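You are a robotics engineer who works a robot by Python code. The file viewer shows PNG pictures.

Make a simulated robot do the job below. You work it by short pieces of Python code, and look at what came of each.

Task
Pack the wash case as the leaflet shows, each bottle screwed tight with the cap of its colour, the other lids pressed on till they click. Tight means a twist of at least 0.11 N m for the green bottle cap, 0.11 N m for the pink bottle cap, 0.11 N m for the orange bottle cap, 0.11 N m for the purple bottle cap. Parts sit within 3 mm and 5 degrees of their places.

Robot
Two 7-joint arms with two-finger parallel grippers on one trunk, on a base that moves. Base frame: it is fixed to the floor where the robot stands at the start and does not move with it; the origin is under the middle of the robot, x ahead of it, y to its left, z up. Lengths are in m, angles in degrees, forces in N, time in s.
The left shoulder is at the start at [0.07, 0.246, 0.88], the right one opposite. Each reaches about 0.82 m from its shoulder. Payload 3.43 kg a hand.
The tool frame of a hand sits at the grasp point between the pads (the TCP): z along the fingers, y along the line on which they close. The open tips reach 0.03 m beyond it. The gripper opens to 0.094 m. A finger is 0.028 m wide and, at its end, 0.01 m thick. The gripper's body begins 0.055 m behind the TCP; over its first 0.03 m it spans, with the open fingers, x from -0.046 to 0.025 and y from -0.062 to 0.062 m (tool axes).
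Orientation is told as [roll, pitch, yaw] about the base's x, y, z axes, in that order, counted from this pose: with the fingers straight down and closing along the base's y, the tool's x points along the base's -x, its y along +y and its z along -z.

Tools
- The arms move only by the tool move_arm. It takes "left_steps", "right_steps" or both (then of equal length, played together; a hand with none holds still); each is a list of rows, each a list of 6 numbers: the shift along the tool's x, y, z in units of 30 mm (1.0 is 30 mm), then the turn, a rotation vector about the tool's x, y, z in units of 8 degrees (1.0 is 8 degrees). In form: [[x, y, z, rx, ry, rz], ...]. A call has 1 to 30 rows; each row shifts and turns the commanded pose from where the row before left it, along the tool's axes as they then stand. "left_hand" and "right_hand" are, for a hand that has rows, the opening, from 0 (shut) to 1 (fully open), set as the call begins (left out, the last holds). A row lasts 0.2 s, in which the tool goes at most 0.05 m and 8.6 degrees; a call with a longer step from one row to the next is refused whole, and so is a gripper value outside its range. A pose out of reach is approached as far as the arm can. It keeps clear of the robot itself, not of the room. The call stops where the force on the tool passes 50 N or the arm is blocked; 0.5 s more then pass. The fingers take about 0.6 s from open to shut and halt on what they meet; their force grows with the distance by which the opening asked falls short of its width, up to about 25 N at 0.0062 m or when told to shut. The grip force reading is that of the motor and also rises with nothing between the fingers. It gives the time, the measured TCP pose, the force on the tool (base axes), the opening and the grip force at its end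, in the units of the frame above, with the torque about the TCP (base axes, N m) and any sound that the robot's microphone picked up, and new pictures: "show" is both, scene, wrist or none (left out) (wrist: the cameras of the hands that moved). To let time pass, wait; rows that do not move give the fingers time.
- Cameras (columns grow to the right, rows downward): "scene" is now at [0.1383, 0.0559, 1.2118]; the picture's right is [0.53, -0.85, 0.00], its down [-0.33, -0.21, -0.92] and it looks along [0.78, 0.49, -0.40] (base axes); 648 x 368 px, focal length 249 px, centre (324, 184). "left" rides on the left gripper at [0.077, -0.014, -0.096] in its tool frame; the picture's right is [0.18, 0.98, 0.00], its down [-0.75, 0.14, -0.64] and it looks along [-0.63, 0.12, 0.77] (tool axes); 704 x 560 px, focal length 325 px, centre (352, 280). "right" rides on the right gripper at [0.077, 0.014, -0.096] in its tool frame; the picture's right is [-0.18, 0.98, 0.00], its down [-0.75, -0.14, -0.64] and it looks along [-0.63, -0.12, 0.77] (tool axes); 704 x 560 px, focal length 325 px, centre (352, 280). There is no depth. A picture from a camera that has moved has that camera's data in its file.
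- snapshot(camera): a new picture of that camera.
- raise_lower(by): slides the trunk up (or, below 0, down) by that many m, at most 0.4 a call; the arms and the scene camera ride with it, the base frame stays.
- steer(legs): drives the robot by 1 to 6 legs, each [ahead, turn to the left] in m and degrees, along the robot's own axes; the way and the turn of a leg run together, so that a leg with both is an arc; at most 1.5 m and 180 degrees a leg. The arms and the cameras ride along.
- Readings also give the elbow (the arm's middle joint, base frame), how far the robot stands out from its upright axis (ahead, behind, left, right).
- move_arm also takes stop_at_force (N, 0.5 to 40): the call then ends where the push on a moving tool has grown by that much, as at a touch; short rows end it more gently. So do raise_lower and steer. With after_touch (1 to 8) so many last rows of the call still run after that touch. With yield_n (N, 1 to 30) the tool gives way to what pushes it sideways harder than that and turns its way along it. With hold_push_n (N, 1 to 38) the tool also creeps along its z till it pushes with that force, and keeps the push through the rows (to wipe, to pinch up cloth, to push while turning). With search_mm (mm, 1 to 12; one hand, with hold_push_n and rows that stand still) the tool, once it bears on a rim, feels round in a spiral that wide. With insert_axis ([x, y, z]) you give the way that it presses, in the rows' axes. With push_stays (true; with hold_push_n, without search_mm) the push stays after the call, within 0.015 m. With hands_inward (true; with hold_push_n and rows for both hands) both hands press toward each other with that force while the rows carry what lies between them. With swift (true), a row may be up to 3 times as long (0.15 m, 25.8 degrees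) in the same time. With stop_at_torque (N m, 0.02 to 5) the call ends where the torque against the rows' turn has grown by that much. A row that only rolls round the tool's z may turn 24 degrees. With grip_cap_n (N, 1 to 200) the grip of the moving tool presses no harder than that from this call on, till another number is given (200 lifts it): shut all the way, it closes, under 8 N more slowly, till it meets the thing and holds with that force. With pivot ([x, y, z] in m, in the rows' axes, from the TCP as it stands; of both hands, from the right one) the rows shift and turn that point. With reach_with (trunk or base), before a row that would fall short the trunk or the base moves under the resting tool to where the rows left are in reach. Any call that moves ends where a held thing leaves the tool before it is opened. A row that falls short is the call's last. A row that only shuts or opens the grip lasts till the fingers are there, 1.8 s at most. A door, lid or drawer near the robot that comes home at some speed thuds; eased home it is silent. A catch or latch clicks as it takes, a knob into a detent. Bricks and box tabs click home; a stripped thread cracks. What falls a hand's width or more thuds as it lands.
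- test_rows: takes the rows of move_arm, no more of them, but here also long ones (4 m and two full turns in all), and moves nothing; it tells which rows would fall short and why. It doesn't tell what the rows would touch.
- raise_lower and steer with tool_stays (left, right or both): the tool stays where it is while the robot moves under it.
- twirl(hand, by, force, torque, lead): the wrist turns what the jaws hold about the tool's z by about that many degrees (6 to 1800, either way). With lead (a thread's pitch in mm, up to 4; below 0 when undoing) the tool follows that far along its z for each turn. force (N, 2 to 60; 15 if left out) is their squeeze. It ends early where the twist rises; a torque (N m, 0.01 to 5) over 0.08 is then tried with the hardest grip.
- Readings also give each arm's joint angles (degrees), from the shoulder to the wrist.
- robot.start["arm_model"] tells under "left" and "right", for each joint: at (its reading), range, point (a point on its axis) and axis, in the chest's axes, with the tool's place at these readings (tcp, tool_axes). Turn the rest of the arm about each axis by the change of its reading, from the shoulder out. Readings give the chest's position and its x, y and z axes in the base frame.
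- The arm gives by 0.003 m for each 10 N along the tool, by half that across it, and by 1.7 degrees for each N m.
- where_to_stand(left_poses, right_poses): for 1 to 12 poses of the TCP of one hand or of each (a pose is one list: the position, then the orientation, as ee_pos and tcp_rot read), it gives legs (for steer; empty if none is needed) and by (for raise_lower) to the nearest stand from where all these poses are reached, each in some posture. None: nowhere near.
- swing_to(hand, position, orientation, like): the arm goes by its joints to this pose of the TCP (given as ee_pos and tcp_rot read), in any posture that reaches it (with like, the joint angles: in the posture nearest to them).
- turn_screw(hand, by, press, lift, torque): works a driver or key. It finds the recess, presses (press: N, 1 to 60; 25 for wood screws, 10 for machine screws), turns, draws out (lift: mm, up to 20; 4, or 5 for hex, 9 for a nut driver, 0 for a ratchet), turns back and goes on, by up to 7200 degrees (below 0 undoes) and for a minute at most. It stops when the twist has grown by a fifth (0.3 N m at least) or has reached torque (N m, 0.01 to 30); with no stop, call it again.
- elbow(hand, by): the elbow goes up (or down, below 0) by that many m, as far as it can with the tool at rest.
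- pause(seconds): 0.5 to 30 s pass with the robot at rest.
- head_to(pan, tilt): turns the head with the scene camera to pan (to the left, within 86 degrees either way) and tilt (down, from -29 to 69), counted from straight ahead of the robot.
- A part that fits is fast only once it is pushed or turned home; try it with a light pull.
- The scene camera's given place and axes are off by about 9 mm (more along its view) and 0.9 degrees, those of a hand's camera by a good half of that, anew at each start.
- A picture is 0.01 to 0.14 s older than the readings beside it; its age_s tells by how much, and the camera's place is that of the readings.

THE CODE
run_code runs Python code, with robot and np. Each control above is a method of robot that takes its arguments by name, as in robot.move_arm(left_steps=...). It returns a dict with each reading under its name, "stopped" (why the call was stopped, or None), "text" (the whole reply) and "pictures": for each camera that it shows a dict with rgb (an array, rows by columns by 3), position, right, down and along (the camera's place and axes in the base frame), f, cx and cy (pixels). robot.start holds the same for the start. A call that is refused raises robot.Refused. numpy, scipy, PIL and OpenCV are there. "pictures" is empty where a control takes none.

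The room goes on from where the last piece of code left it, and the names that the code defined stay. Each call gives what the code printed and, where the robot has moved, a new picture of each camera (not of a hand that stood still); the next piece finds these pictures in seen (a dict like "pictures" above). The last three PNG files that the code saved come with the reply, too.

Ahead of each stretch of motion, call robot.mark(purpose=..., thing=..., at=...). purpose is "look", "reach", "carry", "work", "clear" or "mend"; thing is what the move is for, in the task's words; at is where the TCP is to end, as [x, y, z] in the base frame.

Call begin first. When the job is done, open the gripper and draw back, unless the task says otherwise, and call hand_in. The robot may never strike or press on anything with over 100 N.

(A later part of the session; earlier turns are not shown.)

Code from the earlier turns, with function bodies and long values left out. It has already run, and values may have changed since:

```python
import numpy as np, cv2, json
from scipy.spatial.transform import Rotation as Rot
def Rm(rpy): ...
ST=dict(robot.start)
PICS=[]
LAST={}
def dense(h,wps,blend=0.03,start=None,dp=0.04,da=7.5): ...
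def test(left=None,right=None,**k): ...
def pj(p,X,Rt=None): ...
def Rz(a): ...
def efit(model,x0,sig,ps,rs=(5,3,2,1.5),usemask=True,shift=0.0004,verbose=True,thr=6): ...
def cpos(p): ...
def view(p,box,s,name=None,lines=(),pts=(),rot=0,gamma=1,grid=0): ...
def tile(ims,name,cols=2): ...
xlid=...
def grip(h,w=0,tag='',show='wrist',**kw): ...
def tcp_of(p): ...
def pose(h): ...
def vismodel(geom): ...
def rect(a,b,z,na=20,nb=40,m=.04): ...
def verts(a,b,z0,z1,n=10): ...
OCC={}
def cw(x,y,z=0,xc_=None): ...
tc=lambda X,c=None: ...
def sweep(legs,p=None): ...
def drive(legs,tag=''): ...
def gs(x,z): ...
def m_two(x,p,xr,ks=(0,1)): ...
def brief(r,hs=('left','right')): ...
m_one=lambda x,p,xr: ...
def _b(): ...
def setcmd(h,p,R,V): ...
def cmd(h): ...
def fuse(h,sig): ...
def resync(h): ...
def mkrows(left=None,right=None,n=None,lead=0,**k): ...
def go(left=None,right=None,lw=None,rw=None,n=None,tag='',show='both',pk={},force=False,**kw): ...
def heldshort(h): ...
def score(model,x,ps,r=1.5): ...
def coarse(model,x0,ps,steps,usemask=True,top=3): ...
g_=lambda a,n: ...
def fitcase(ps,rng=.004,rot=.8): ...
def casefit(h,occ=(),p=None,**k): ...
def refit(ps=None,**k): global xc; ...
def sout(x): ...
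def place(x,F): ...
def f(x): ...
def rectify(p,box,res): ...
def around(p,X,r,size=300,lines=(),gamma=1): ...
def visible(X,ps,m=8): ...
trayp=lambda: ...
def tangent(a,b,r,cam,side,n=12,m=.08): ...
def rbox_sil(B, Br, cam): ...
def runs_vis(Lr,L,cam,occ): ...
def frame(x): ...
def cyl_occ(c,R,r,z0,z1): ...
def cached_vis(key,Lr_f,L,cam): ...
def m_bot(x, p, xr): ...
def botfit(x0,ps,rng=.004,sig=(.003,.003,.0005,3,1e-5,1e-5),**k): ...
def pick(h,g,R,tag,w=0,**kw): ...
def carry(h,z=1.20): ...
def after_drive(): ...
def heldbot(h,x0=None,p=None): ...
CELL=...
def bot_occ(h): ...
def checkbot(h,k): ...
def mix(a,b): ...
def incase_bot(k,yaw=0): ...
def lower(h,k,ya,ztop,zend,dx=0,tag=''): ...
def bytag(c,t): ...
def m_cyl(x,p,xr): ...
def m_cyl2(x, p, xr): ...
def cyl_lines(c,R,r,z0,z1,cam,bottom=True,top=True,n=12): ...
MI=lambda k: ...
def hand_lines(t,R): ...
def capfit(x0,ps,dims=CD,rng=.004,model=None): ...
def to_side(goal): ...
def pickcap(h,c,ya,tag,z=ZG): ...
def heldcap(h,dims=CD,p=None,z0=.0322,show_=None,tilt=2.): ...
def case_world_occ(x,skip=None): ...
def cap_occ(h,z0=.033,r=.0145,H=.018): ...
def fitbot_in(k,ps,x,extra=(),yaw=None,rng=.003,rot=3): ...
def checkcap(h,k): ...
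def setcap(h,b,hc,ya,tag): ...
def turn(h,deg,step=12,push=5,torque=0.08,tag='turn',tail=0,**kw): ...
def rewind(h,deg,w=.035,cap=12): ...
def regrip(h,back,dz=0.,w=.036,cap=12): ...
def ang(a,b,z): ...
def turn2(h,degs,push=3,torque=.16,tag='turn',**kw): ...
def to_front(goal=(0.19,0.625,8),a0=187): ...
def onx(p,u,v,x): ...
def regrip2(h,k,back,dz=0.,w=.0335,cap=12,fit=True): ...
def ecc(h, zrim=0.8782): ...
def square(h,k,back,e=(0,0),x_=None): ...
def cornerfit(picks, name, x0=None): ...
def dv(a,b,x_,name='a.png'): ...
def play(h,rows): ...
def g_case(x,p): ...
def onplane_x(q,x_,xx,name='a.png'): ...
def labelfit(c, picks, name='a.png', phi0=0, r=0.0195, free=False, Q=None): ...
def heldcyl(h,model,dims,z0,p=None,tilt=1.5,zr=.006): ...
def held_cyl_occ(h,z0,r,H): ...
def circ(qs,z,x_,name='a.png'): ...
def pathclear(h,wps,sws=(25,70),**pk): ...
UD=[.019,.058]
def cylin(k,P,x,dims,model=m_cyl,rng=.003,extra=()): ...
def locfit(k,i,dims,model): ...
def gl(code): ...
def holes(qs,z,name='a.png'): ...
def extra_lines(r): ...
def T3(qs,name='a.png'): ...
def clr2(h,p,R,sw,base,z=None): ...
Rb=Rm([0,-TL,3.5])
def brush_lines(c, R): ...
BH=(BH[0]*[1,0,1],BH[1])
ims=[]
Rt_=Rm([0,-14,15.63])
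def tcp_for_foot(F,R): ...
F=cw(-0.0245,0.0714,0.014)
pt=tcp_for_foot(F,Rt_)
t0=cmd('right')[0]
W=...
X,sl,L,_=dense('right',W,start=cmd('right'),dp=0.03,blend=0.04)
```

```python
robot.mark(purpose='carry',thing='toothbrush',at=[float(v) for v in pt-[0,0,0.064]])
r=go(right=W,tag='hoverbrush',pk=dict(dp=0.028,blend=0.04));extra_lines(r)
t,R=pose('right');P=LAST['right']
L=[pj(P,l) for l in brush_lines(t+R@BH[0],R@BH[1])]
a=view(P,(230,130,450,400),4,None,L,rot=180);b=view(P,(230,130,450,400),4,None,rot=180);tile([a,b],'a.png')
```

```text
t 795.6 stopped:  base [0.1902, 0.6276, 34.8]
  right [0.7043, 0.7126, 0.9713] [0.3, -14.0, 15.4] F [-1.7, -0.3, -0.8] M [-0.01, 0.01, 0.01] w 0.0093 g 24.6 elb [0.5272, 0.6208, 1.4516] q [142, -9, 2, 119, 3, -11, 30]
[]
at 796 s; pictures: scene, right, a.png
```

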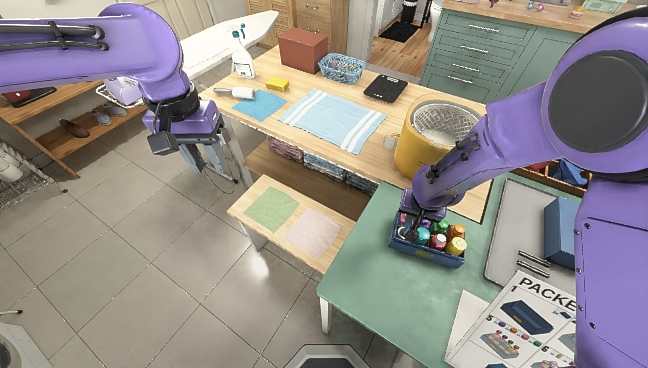

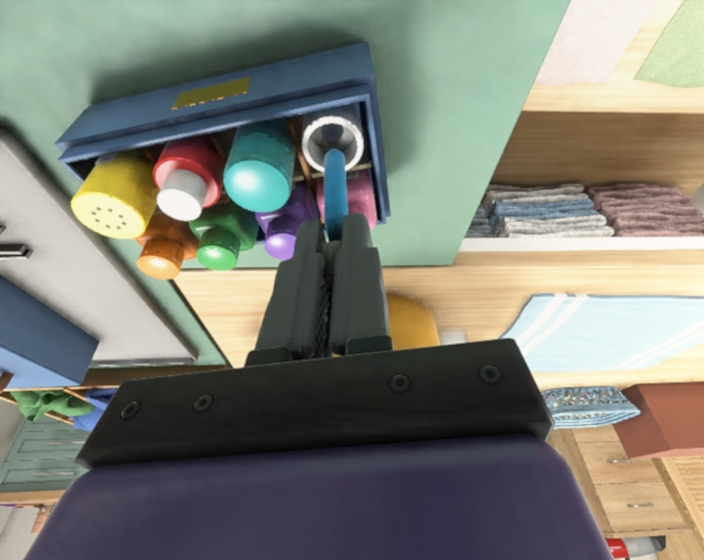

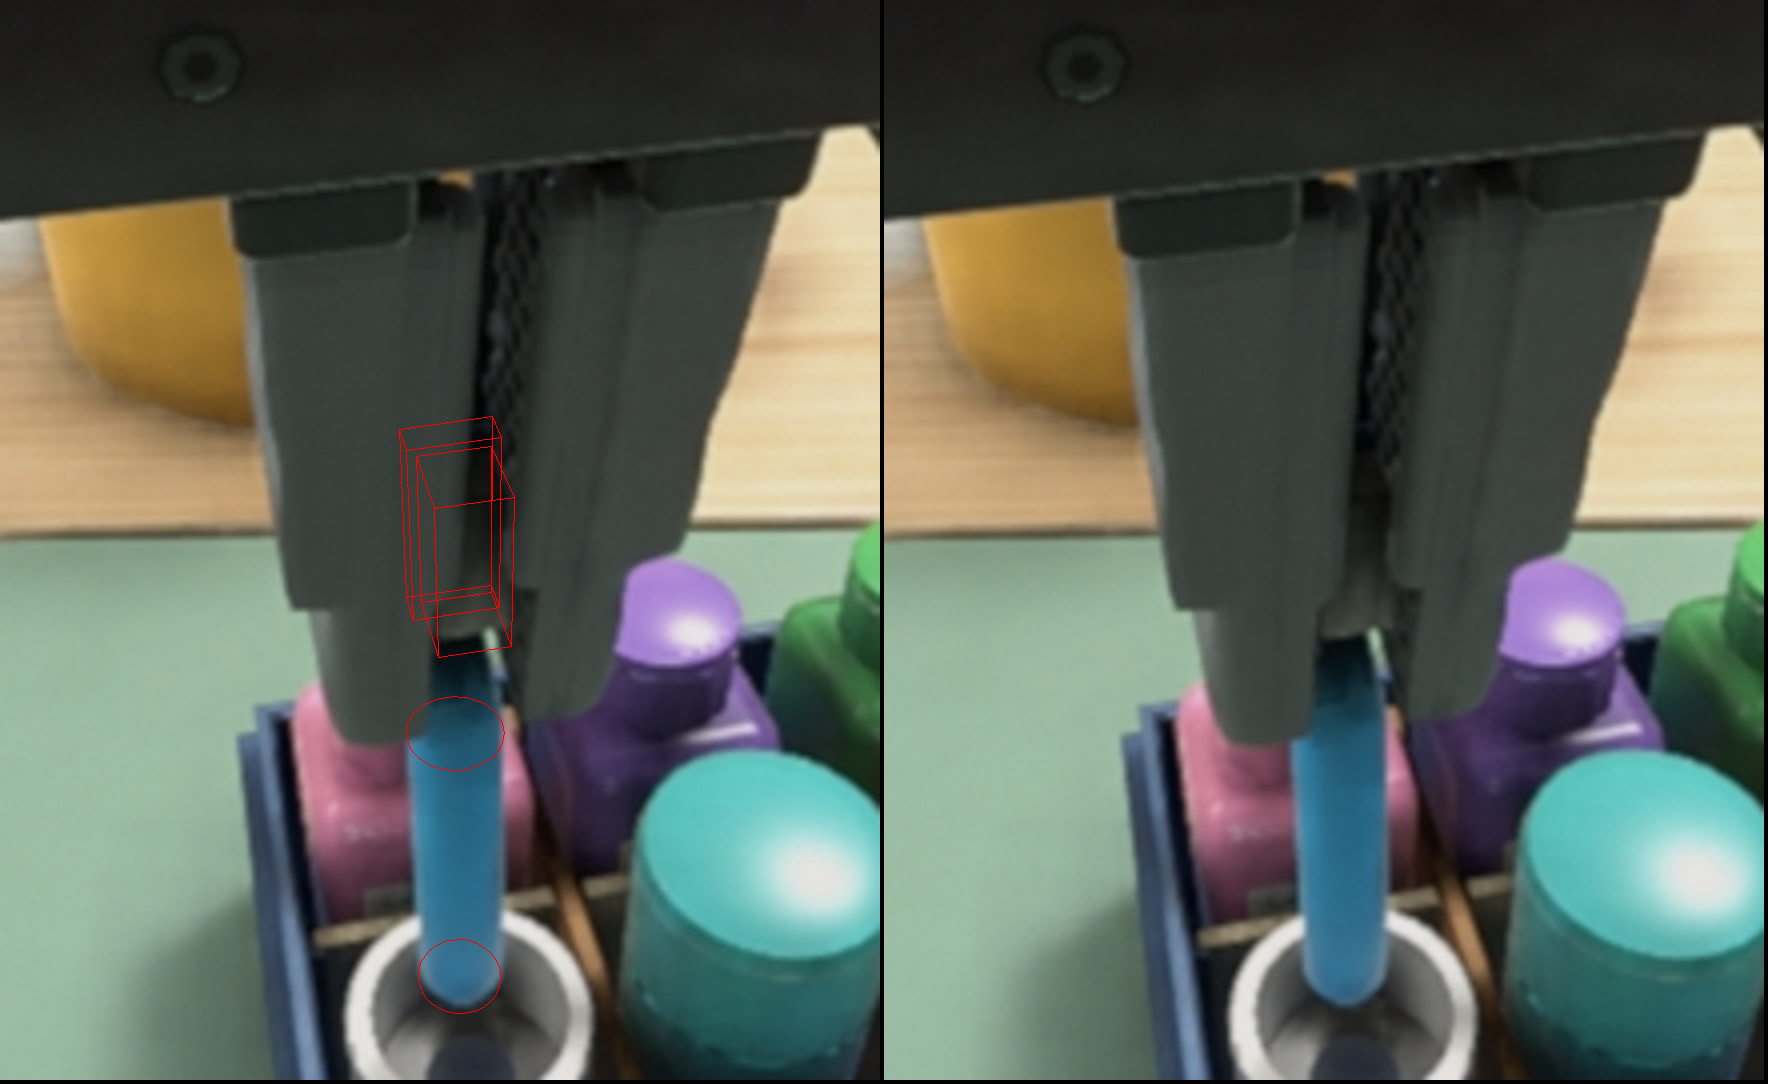

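```python
P=LAST['right'];t,R=tcp_of(P);Rbr=R@BH[1];top=t+R@BH[0]
occ=[('cyl',top-0.05*Rbr[:,2],Rbr,(0.007,0.1))]
x=casefit('right',occ)
print(tc(x[:3])*1e3)
c=cylin('tube' if 'tube' in CELL else list(CELL)[0],P,x,UD,extra=occ) if False else None
print(CELL)
```

```text
case [ 0.7526  0.6505  0.8587 15.5641] score 0.64 tcp in case [-29.8762  72.7129 112.4985] cmd [-29.1427  72.3711 111.2663] rot rel [  0.3105 -13.9742  -0.0969]
[ 0.1521 -0.7692 -0.7912]
{'pink': (0.024, 0.072), 'purple': (0.024, 0.0237), 'green': (0.024, -0.0243), 'orange': (0.024, -0.072), 'tube': (-0.024, 0.072), 'teal': (-0.024, 0.0237), 'red': (-0.024, -0.0243), 'yellow': (-0.024, -0.072), 'purple2': (0.024, 0.0232)}
at 796 s; pictures: none, as the robot has not moved
```

```python
c=cylin('tube',P,x,UD,extra=occ)
foot=top-0.097*Rbr[:,2]
print('foot in case',tc(foot,x)*1e3,'brush axis',Rz(x[3]).T@Rbr[:,2],'tube',tc(c[:3],x)*1e3)
I=np.eye(3)
L=[circ(c[:3]+[0,0,.058],I,.019),circ(c[:3]+[0,0,.058],I,.0155),circ(c[:3]+[0,0,.030],I,.0073)]
L2=[circ(np.r_[foot[:2],c[2]+z],I,.0061) for z in (.058,.03,.004)]
a=view(P,(290,100,380,200),8,None,[pj(P,l) for l in L],rot=180,gamma=.7);b=view(P,(290,100,380,200),8,None,[pj(P,l) for l in L2],rot=180,gamma=.7);tile([a,b],'a.png')
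```

```text
cyl [0.7092 0.713  0.8058] score 0.78
tube rel cell mm [-0.9864 -0.1791  1.1092]
foot in case [-26.109   73.2578  17.0279] brush axis [-0.0002 -0.0057  1.    ] tube [-24.9864  71.8209 -52.8908]
at 796 s; pictures: a.png
```

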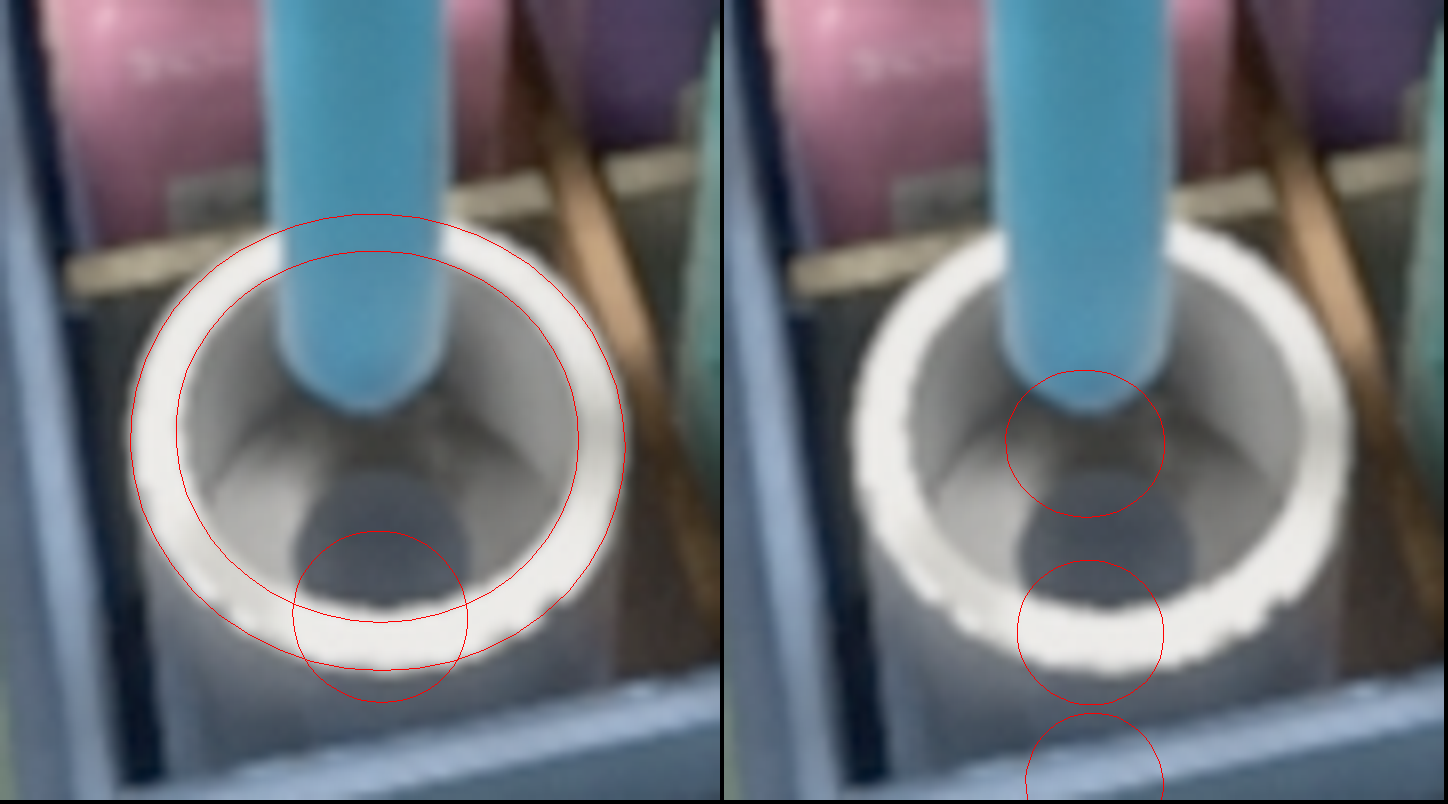

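```python
p0,R0=cmd('right')
d=np.r_[(c[:3]-foot)[:2],0];print(d*1e3)
zend=-(0.017+0.055)
W=[(p0+d+[0,0,-0.012],R0),(p0+d+[0,0,zend],R0)]
robot.mark(purpose='carry',thing='toothbrush',at=[float(v) for v in p0+d+[0,0,-0.068]])
r=go(right=W,tag='insbrush',pk=dict(dp=0.004,blend=0.004),stop_at_force=3,show='wrist');extra_lines(r)
P=LAST['right'];t,R=pose('right');top=t+R@BH[0];Rbr=R@BH[1];print('top',tc(top,x)*1e3,'foot',tc(top-0.097*Rbr[:,2],x)*1e3)
L=[pj(P,l) for l in brush_lines(top,Rbr)]
a=view(P,(230,130,450,400),3.5,None,L,rot=180,gamma=.7);b=view(P,(230,130,450,400),3.5,None,rot=180,gamma=.7);tile([a,b],'a.png')
```

```text
[ 1.4669 -1.083   0.    ]
t 800.0 stopped: stopped in row 20 (right hand): the force on the tool changed by as much as was asked; the base [0.1902, 0.6276, 34.8]
  right [0.7057, 0.7119, 0.9054] [0.3, -13.9, 15.5] F [0.5, -0.3, 2.4] M [-0.05, 0.08, 0.0] w 0.0093 g 25.3 elb [0.5548, 0.6456, 1.4079] q [130, -10, 0, 114, 2, -3, 28]
["stopped in row 20 (right hand): the force on the tool changed by as much as was asked; the commanded pose now lies on the row's line, as far along as the tool got"]
top [-24.3766  71.1775  48.737 ] foot [-24.5316  71.6913 -48.2615]
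at 800 s; pictures: scene, right, a.png
```

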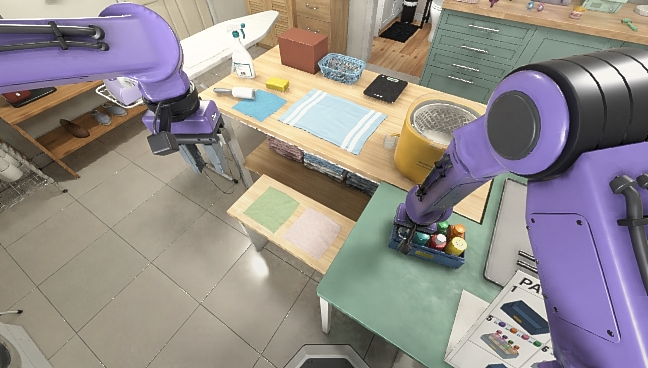

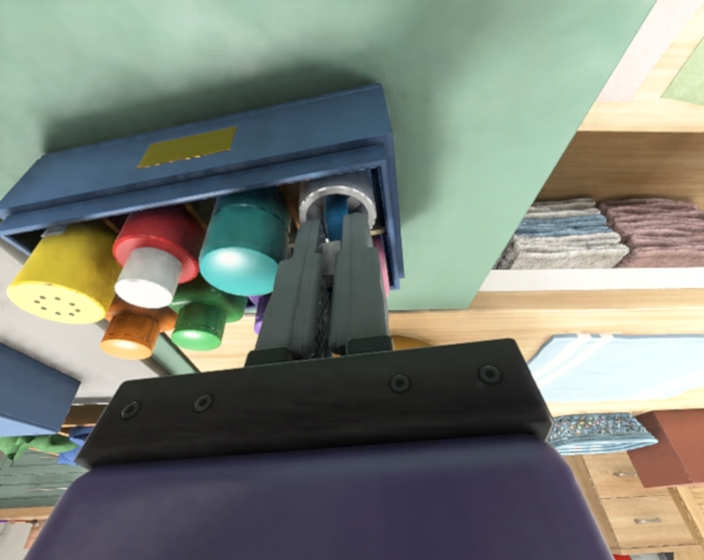

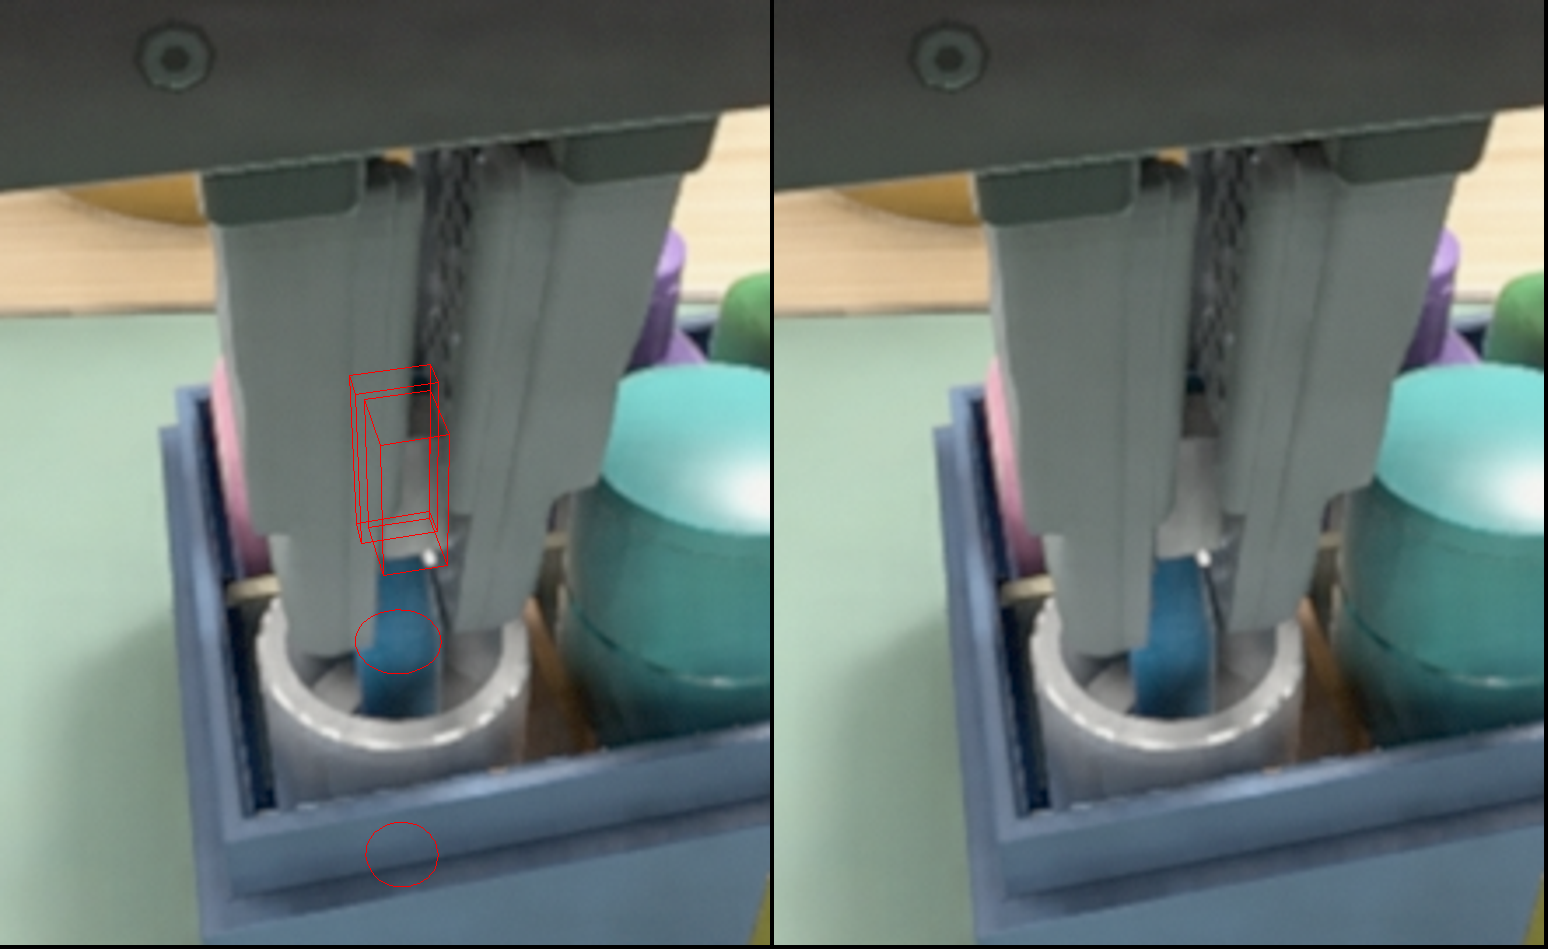

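```python
p0,R0=cmd('right');z0=pose('right')[0][2]
robot.mark(purpose='work',thing='toothbrush',at=[float(v) for v in p0+[0,0,-0.001]])
r=go(right=[(p0+[0,0,-0.008],R0)],n=8,tag='pressbrush',stop_at_force=10,show='wrist');extra_lines(r)
P=LAST['right'];t,R=pose('right');top=t+R@BH[0];Rbr=R@BH[1];print('top',tc(top,x)*1e3,'foot',tc(top-0.097*Rbr[:,2],x)*1e3, 'dz',(t[2]-z0)*1e3)
Q=bytag('insbrush') if False else [p for p in PICS if p['tag']=='insbrush' and p['cam']=='right'][-1]
a=view(Q,(270,150,410,310),5,None,rot=180,gamma=.7);b=view(P,(270,150,410,310),5,None,rot=180,gamma=.7);tile([a,b],'a.png')
```

```text
t 801.9 stopped: stopped in row 7 (right hand): the force on the tool changed by as much as was asked; the  base [0.1903, 0.6276, 34.8]
  right [0.7057, 0.7123, 0.9054] [0.3, -14.0, 15.5] F [0.9, 0.3, 1.3] M [-0.01, -0.06, -0.02] w 0.0093 g 24.9 elb [0.5548, 0.6456, 1.4079] q [130, -10, 0, 114, 2, -2, 28]
["stopped in row 7 (right hand): the force on the tool changed by as much as was asked; the commanded pose now lies on the row's line, as far along as the tool got"]
top [-24.3134  71.5247  48.6863] foot [-24.2931  72.0306 -48.3124] dz -0.05748014541040458
at 802 s; pictures: scene, a.png
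```

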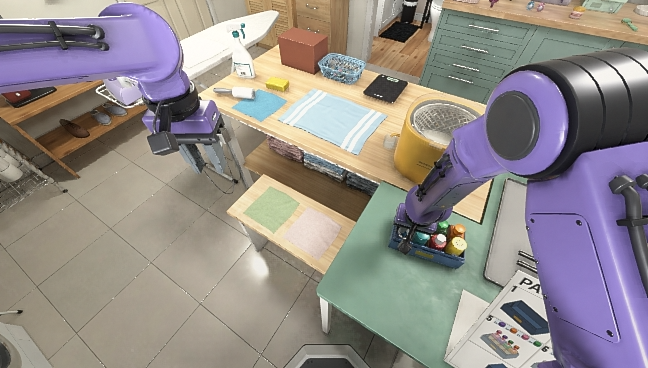

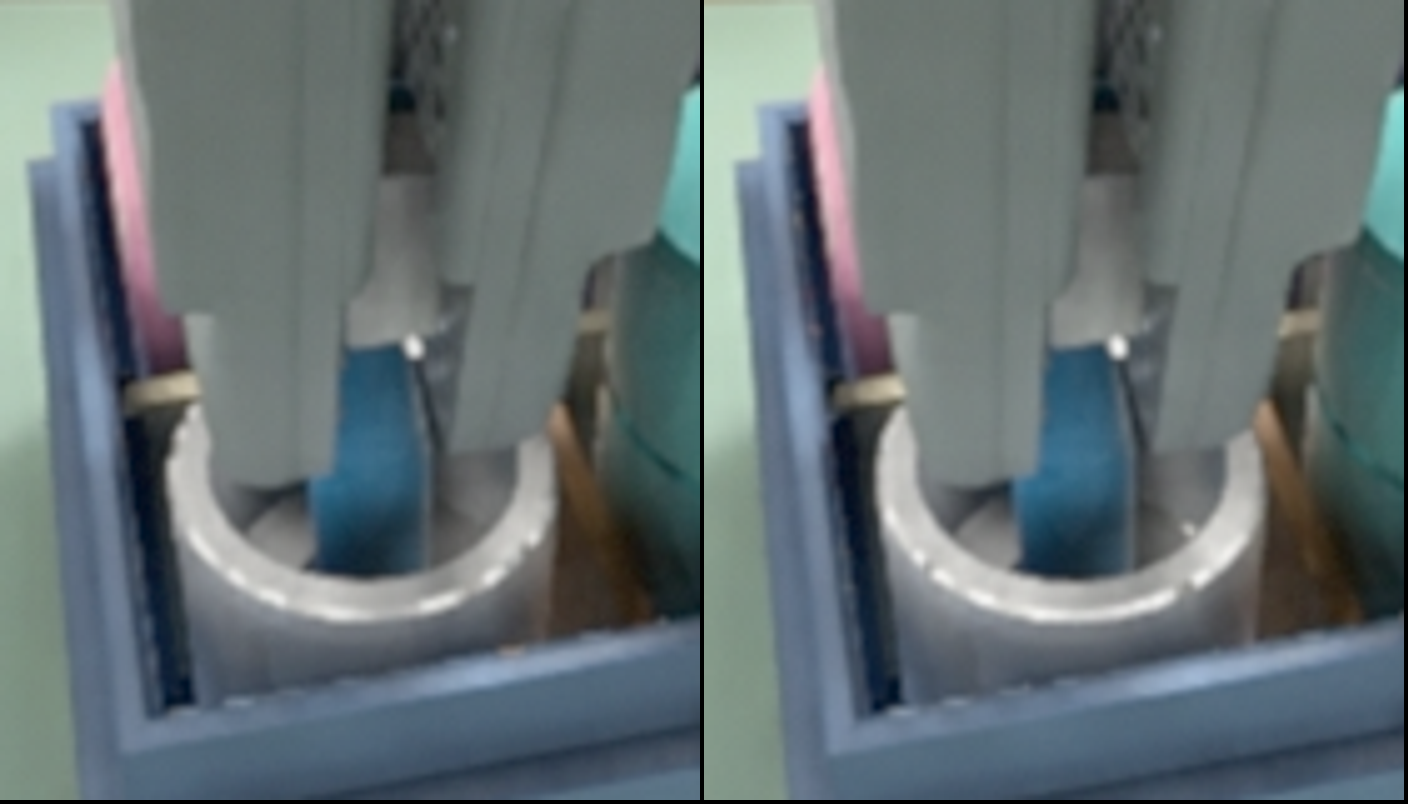

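```python
p0,R0=cmd('right')
robot.mark(purpose='clear',thing='toothbrush',at=[float(v) for v in p0+[0,0,0.07]])
grip('right',0.018,tag='openbrush',show='wrist')
p0,R0=cmd('right')
r=go(right=[(p0+[0,0,0.07],R0)],tag='afterbrush',pk=dict(dp=0.02));extra_lines(r)
P=LAST['right']
view(P,(40,30,460,330),3,'a.png',rot=180,gamma=.8)
```

```text
t 802.5 stopped:  base [0.1903, 0.6276, 34.8]
  right [0.7071, 0.7111, 0.9046] [0.2, -14.1, 15.5] F [-0.3, 0.3, 0.0] M [0.0, 0.03, -0.02] w 0.0181 g 0.1 elb [0.5572, 0.6466, 1.4041] q [129, -10, 0, 114, 2, -2, 27]
  extra {'right_mean force': [0.35, 0.01, 0.72]}
t 804.1 stopped:  base [0.1902, 0.6276, 34.8]
  right [0.7056, 0.7116, 0.9757] [0.2, -14.1, 15.5] F [0.9, 0.1, 0.4] M [0.0, -0.01, 0.0] w 0.0181 g 0.0 elb [0.5249, 0.6206, 1.456] q [143, -9, 2, 120, 4, -11, 29]
[]
at 804 s; pictures: scene, right, a.png
```

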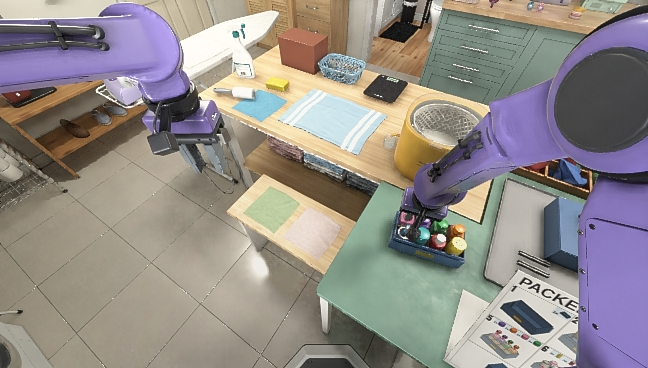

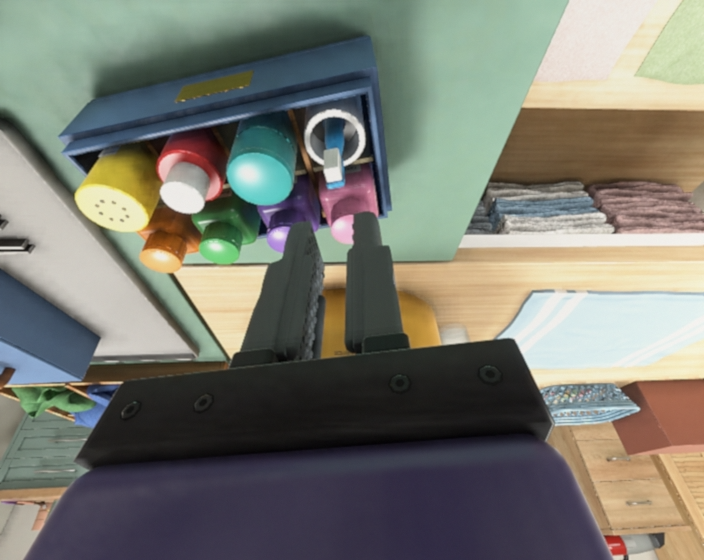

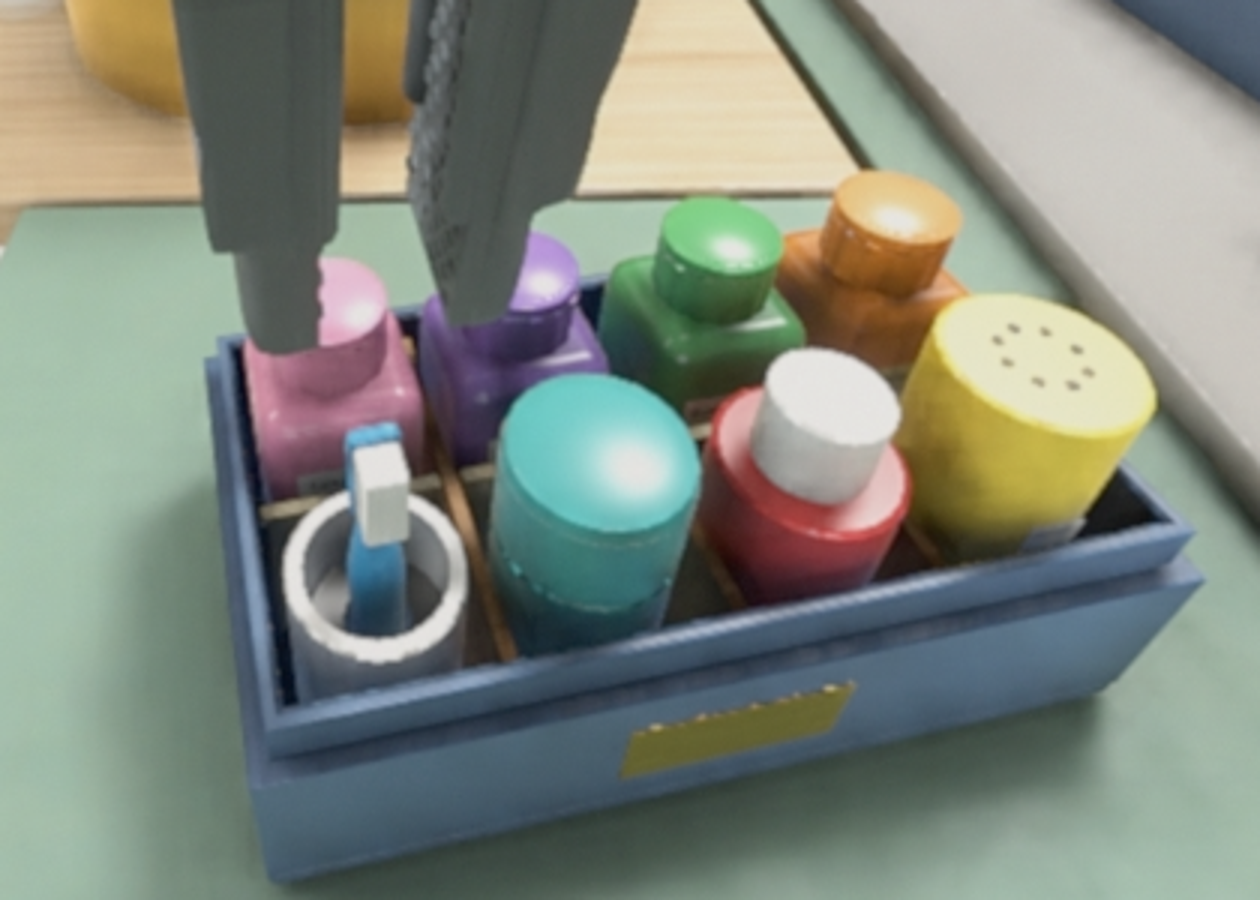

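```python
P=LAST['right']
Rbr=Rz(x[3]+180)
top0=cw(-0.0245,0.0716,0.048,x)
occ=[('cyl',top0-[0,0,.05],np.eye(3),(0.009,0.1))]
x=casefit('right',occ)
c=cylin('tube',P,x,UD,extra=occ)
top0=np.r_[c[:2],x[2]+0.0475];Rbr=Rz(x[3]+180)
L=[pj(P,l) for l in brush_lines(top0,Rbr)]
a=view(P,(295,100,375,200),8,None,L,rot=180,gamma=.8);b=view(P,(295,100,375,200),8,None,rot=180,gamma=.8);tile([a,b],'a.png')
```

```text
case [ 0.7526  0.6501  0.8587 15.5771] score 0.64 tcp in case [-28.542   71.1294 116.7761] cmd [-28.204   71.5299 117.011 ] rot rel [  0.2185 -14.1191  -0.0492]
cyl [0.7096 0.7125 0.8057] score 0.78
tube rel cell mm [-0.6026 -0.319   0.9582]
at 804 s; pictures: a.png
```

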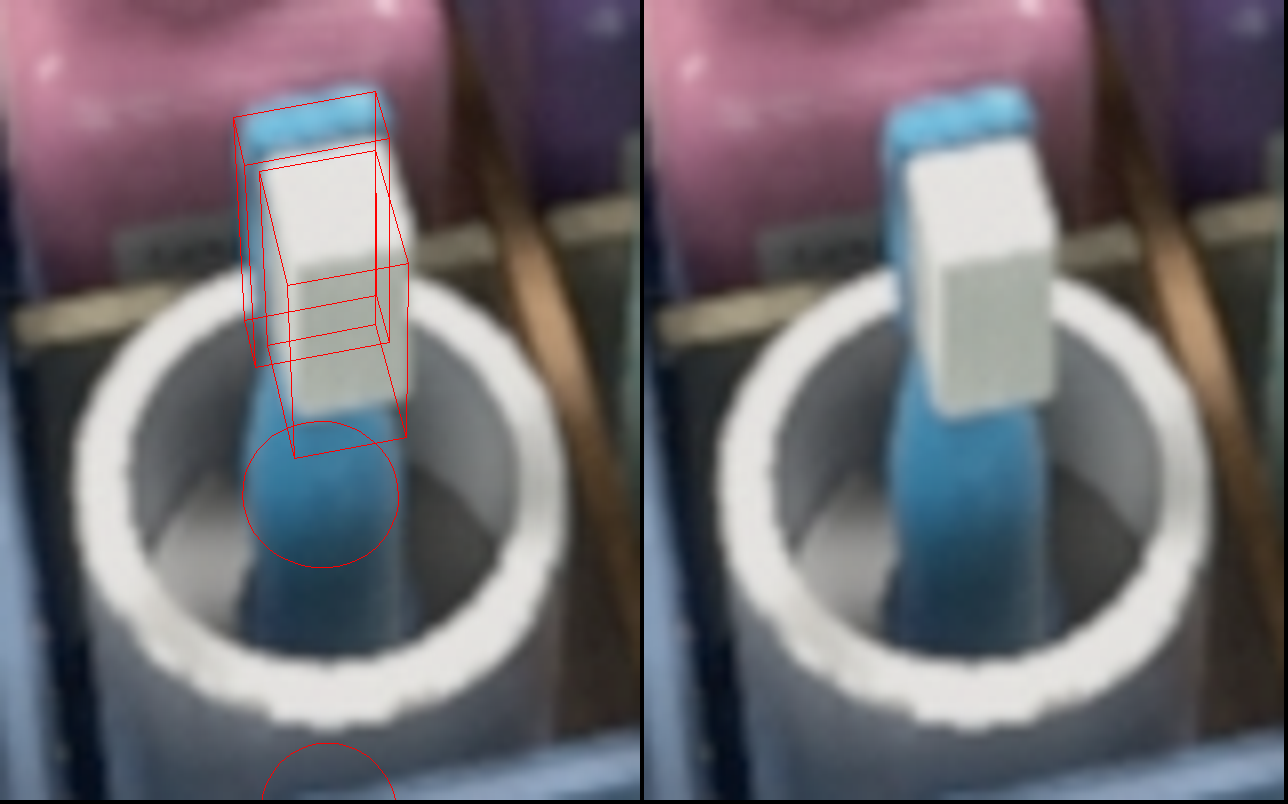

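```python
Xh=np.array([1.009,0.297,0.895])
vs=visible(Xh,[p for p in PICS if p['cam']!='scene'])
print([(p['id'],p['cam'],p['tag'],round(p['t'])) for p in vs[:24]])
tile([around(p,Xh,0.075,300) for p in vs[:20]],'a.png',5)
p0,R0=cmd('right')
for lean in (0,5,8,11,14):
    Rg=Rm([0,-lean,6.9])
    print(lean,end=' ');r=test(right=[((0.82,0.62,1.03),Rm([0,-14,12])),((0.90,0.42,1.02),Rg),((1.007,0.297,0.98),Rg),((1.007,0.297,0.91),Rg)])
```

```text
[(97, 'left', 'prepurple', 201), (284, 'right', 'preteal', 629), (374, 'right', 'gripbrush', 787), (373, 'right', 'atbrush', 787), (375, 'right', 'liftbrush', 790), (377, 'right', 'brushheld', 790), (372, 'right', 'prebrush', 784), (13, 'left', 'hover2', 34), (14, 'right', 'hover2', 34), (107, 'left', 'carrypink', 217), (224, 'left', 'stand', 511), (238, 'left', 'liftcaps', 524), (94, 'right', 'side', 198), (167, 'left', 'stand', 377), (93, 'left', 'side', 198), (158, 'left', 'stand', 361), (99, 'left', 'carrypurple', 206), (134, 'left', 'preorange', 290), (126, 'left', 'stand', 281), (31, 'right', 'carry', 53), (63, 'right', 'side', 123), (314, 'left', 'stand', 696), (334, 'left', 'liftred3', 717), (106, 'right', 'carrypink', 217)]
0 right hand would fall short: row 14, 15, 16 (row 14: the arm is stretched; short by 0.004 m and 0.0 degrees; no clear posture reaches the last pose from here; it does with the base 0.1 m ahead and 0.0 to the left and the trunk moved by -0.15; it does with the tool turned by [4.0, -30.0, 0.0] degrees about the base axes; with reach_with the robot looks for a place from which the rows are in reach)
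5 right hand would fall short: row 15, 16, 17 (row 15: the arm is stretched; short by 0.011 m and 0.0 degrees; the last pose is in reach with the trunk moved by -0.1 m; with reach_with the robot looks for a place from which the rows are in reach)
8 right hand would fall short: row 16, 17 (row 16: the arm is stretched; short by 0.011 m and 0.0 degrees; the last pose is in reach with the trunk moved by -0.05 m; with reach_with the robot looks for a place from which the rows are in reach)
11 every row is in reach
14 every row is in reach
at 804 s; pictures: scene, a.png
```

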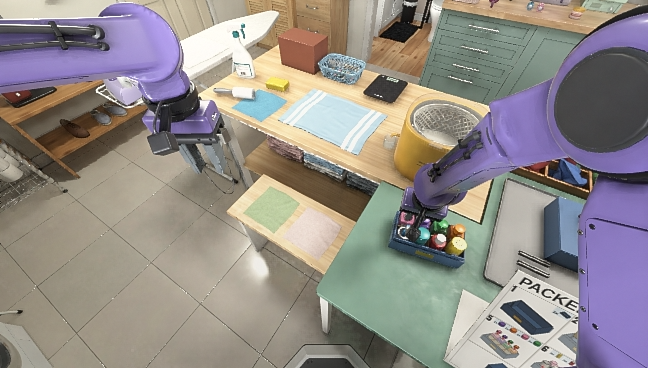

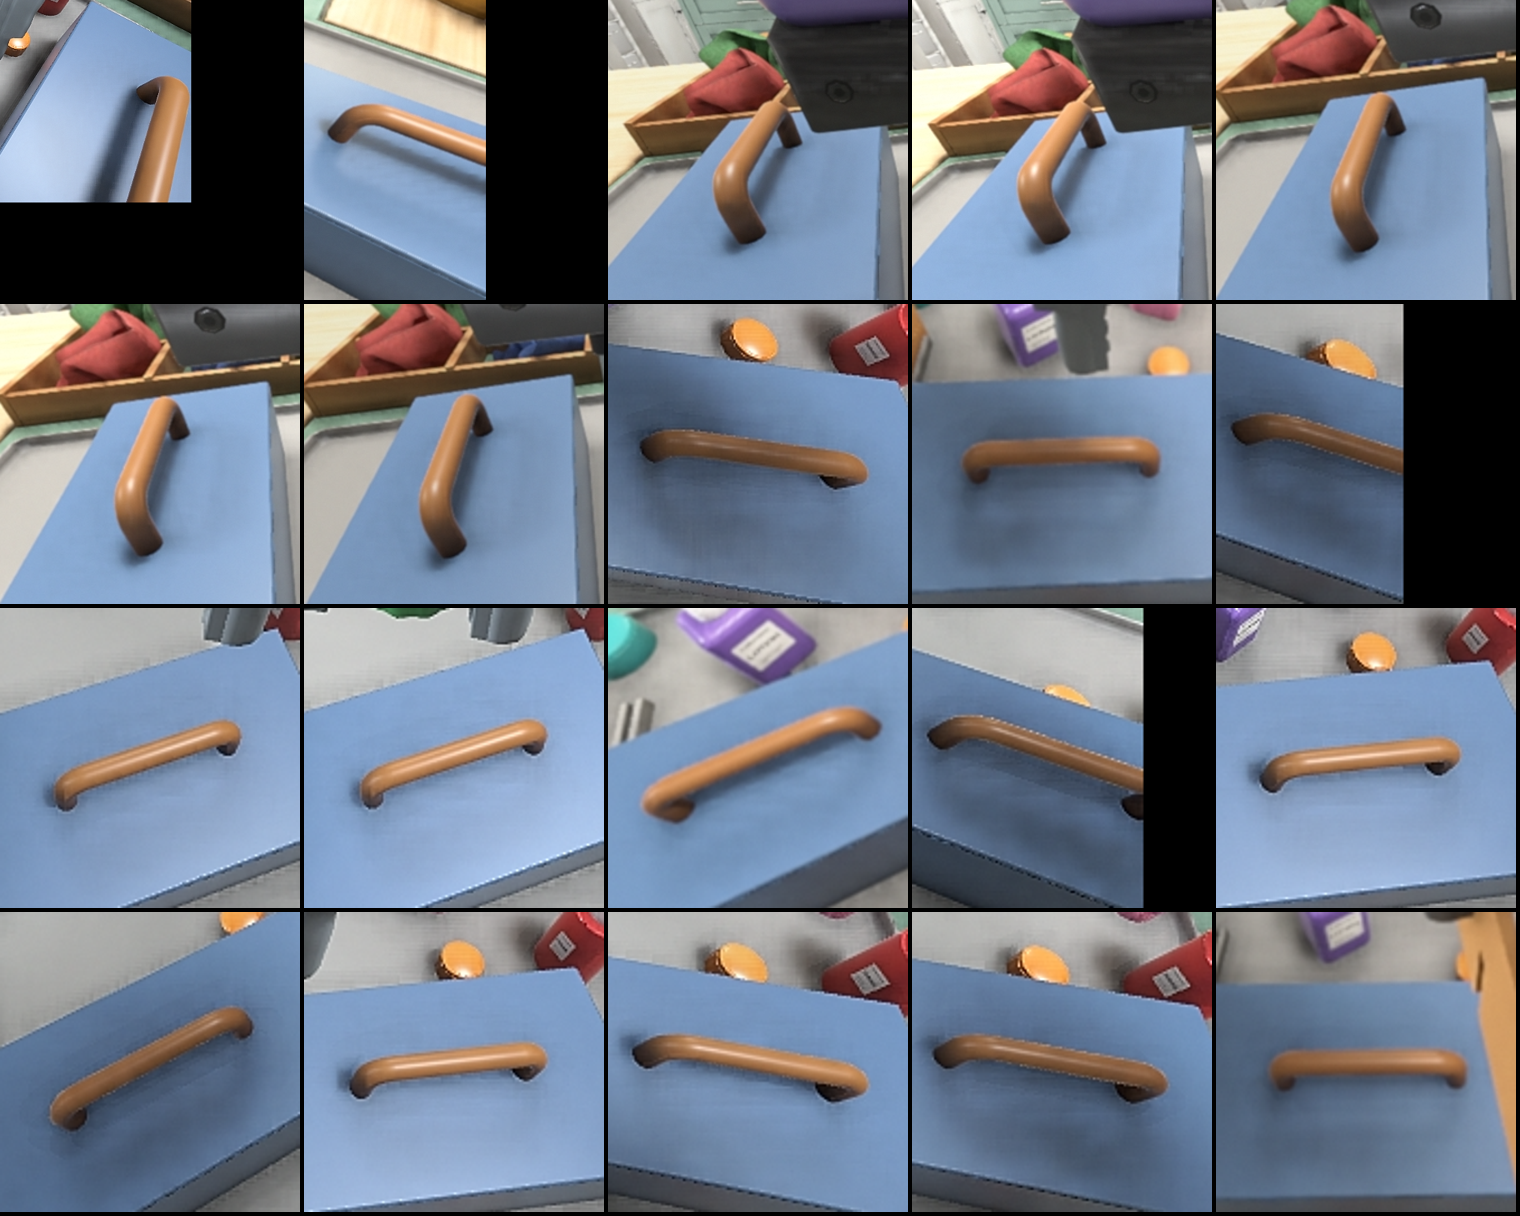

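```python
def lidframe(x):  # x: top centre, yaw, tilt about long axis, tilt about short axis
    return np.array(x[:3]),Rz(x[3])@Rot.from_euler('xy',[x[4],x[5]],degrees=True).as_matrix()
def g_lid(x,p):
    c,R=lidframe(x);Ln,W,H,hb,rb,hs=x[6:12];cam=cpos(p)
    L=[c+l@R.T for l in rect(Ln,W,0)+rect(Ln,W,-H)+verts(Ln,W,-H,0)]
    a,b=c+R@[-hs+.014,0,hb],c+R@[hs-.014,0,hb]
    L+=[tangent(a,b,rb,cam,s,20) for s in(-1,1)]
    for k in(-1,1):
        a2,b2=c+R@[k*hs,0,0.001],c+R@[k*hs,0,hb-.011]
        L+=[tangent(a2,b2,rb,cam,s,5) for s in(-1,1)]
    Rx_=R@np.array([[0,0,1],[0,1,0],[-1,0,0.]])
    occ=[('box',c+R@[0,0,-H/2],R,[Ln-.0006,W-.0006,H-.0006]),('cyl',c+R@[0,0,hb],Rx_,(rb*.9,2*hs))]
    return L,occ+OCC.get(p['id'],[])
m_lid=vismodel(g_lid)
xl=np.r_[xlid[:4],0,0,xlid[4:7],.022,.0055,.043]
ps=[PICS[i] for i in (372,374,377)]
ps2=[PICS[i] for i in (13,14,224,167,94,93,158,31)]
tile([around(p,Xh,0.13,480,[pj(p,l) for l in m_lid(xl,p,xl)]) for p in ps+ps2[:3]],'a.png',3)
```

```text
at 804 s; pictures: a.png
```

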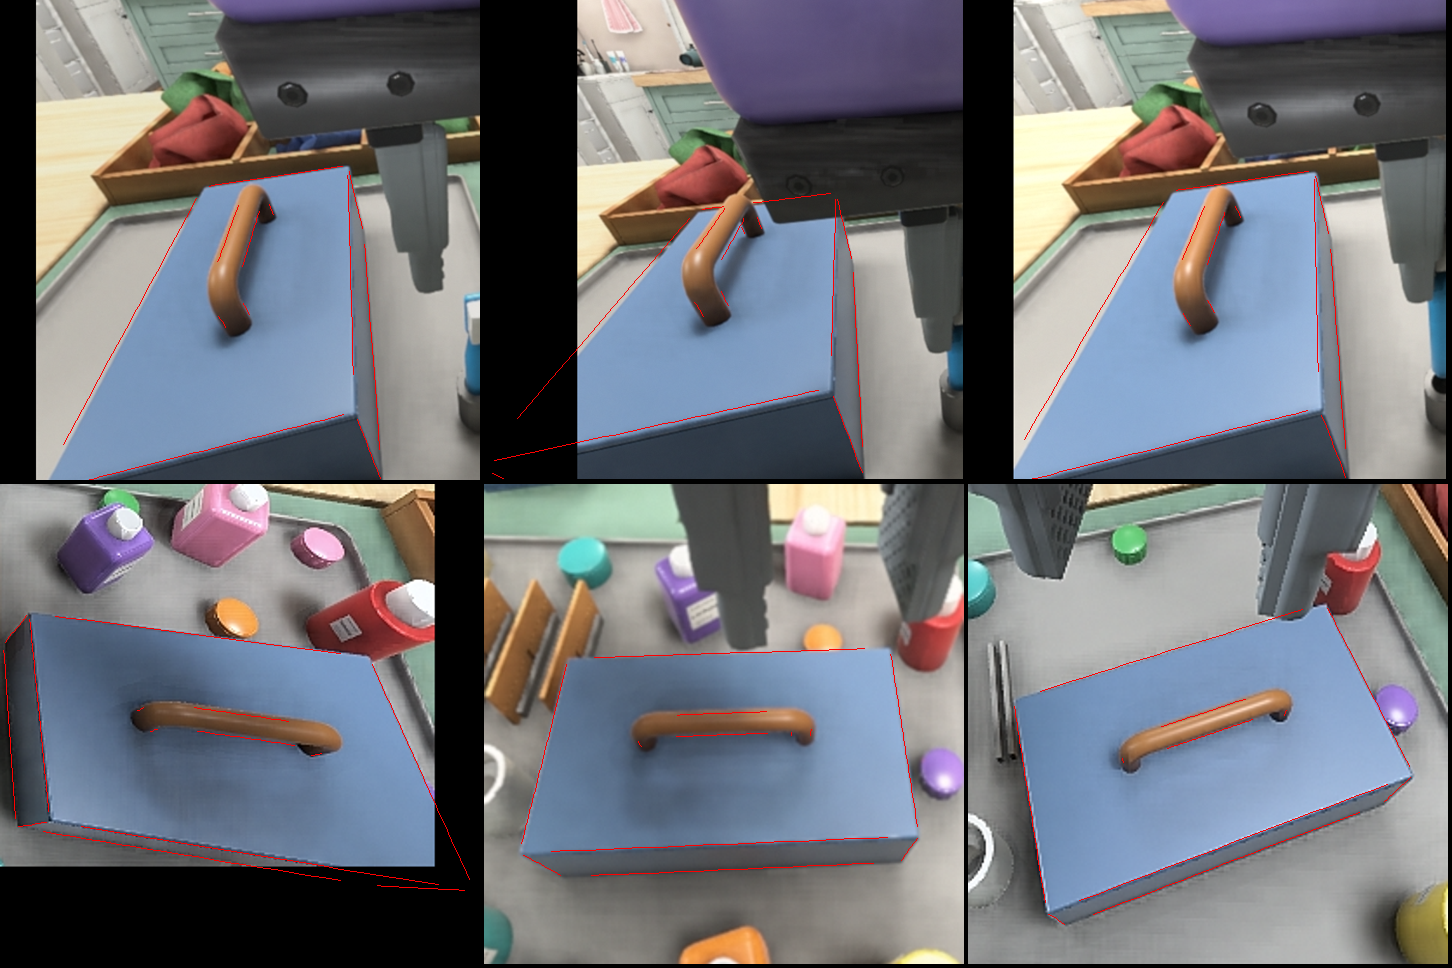

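```python
def g_lid(x,p):
    c,R=lidframe(x);Ln,W,H,hb,rb,hs=x[6:12];cam=cpos(p)
    L=[c+l@R.T for l in rect(Ln,W,0,40,24)+rect(Ln,W,-H,40,24)+verts(Ln,W,-H,0)]
    a,b=c+R@[-hs+.014,0,hb],c+R@[hs-.014,0,hb]
    L+=[tangent(a,b,rb,cam,s,20) for s in(-1,1)]
    for k in(-1,1):
        a2,b2=c+R@[k*hs,0,0.001],c+R@[k*hs,0,hb-.011]
        L+=[tangent(a2,b2,rb,cam,s,5) for s in(-1,1)]
    Rx_=R@np.array([[0,0,1],[0,1,0],[-1,0,0.]])
    occ=[('box',c+R@[0,0,-H/2],R,[Ln-.0006,W-.0006,H-.0006]),('cyl',c+R@[0,0,hb],Rx_,(rb*.7,2*hs))]
    return L,occ+OCC.get(p['id'],[])
m_lid=vismodel(g_lid)
xl=np.r_[xlid[:4],0,0,xlid[4:7],.024,.006,.044]
allp=ps+ps2
xl=efit(m_lid,xl,[.002,.002,.002,.5,1e-5,1e-5,.002,.002,.002,.003,.001,.002],allp,rs=(4,3,2,1.5),shift=.001)
print(xl)
xl2=efit(m_lid,xl,[.002,.002,.002,.5,1e-5,1e-5]+[1e-6]*6,ps,rs=(4,3,2,1.5),shift=.0005)
tile([around(p,Xh,0.13,480,[pj(p,l) for l in m_lid(xl2,p,xl2)]) for p in ps]+[around(p,Xh,0.13,480,[pj(p,l) for l in m_lid(xl,p,xl)]) for p in ps2[:3]],'a.png',3)
```

```text
fit [ 1.0095  0.2953  0.8748  6.7937 -0.     -0.      0.2039  0.1078  0.0705  0.0269  0.0057  0.0452] 
  sd [0.0003 0.0004 0.0006 0.0134 0.     0.     0.0003 0.0002 0.0001 0.0001 0.     0.0001] 
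  n/med [(256, 0.32), (198, 0.23), (257, 0.3), (230, 0.25), (227, 0.24), (234, 0.27), (214, 0.12), (249, 0.19), (276, 0.23), (230, 0.2), (218, 0.24)]
[ 1.0095  0.2953  0.8748  6.7937 -0.     -0.      0.2039  0.1078  0.0705  0.0269  0.0057  0.0452]
fit [ 1.0093  0.295   0.8747  6.795  -0.     -0.      0.2039  0.1078  0.0705  0.0269  0.0057  0.0452] 
  sd [0.0003 0.0003 0.0003 0.017  0.     0.     0.     0.     0.     0.     0.     0.    ] 
  n/med [(255, 0.31), (198, 0.22), (255, 0.29)]
at 804 s; pictures: a.png
```

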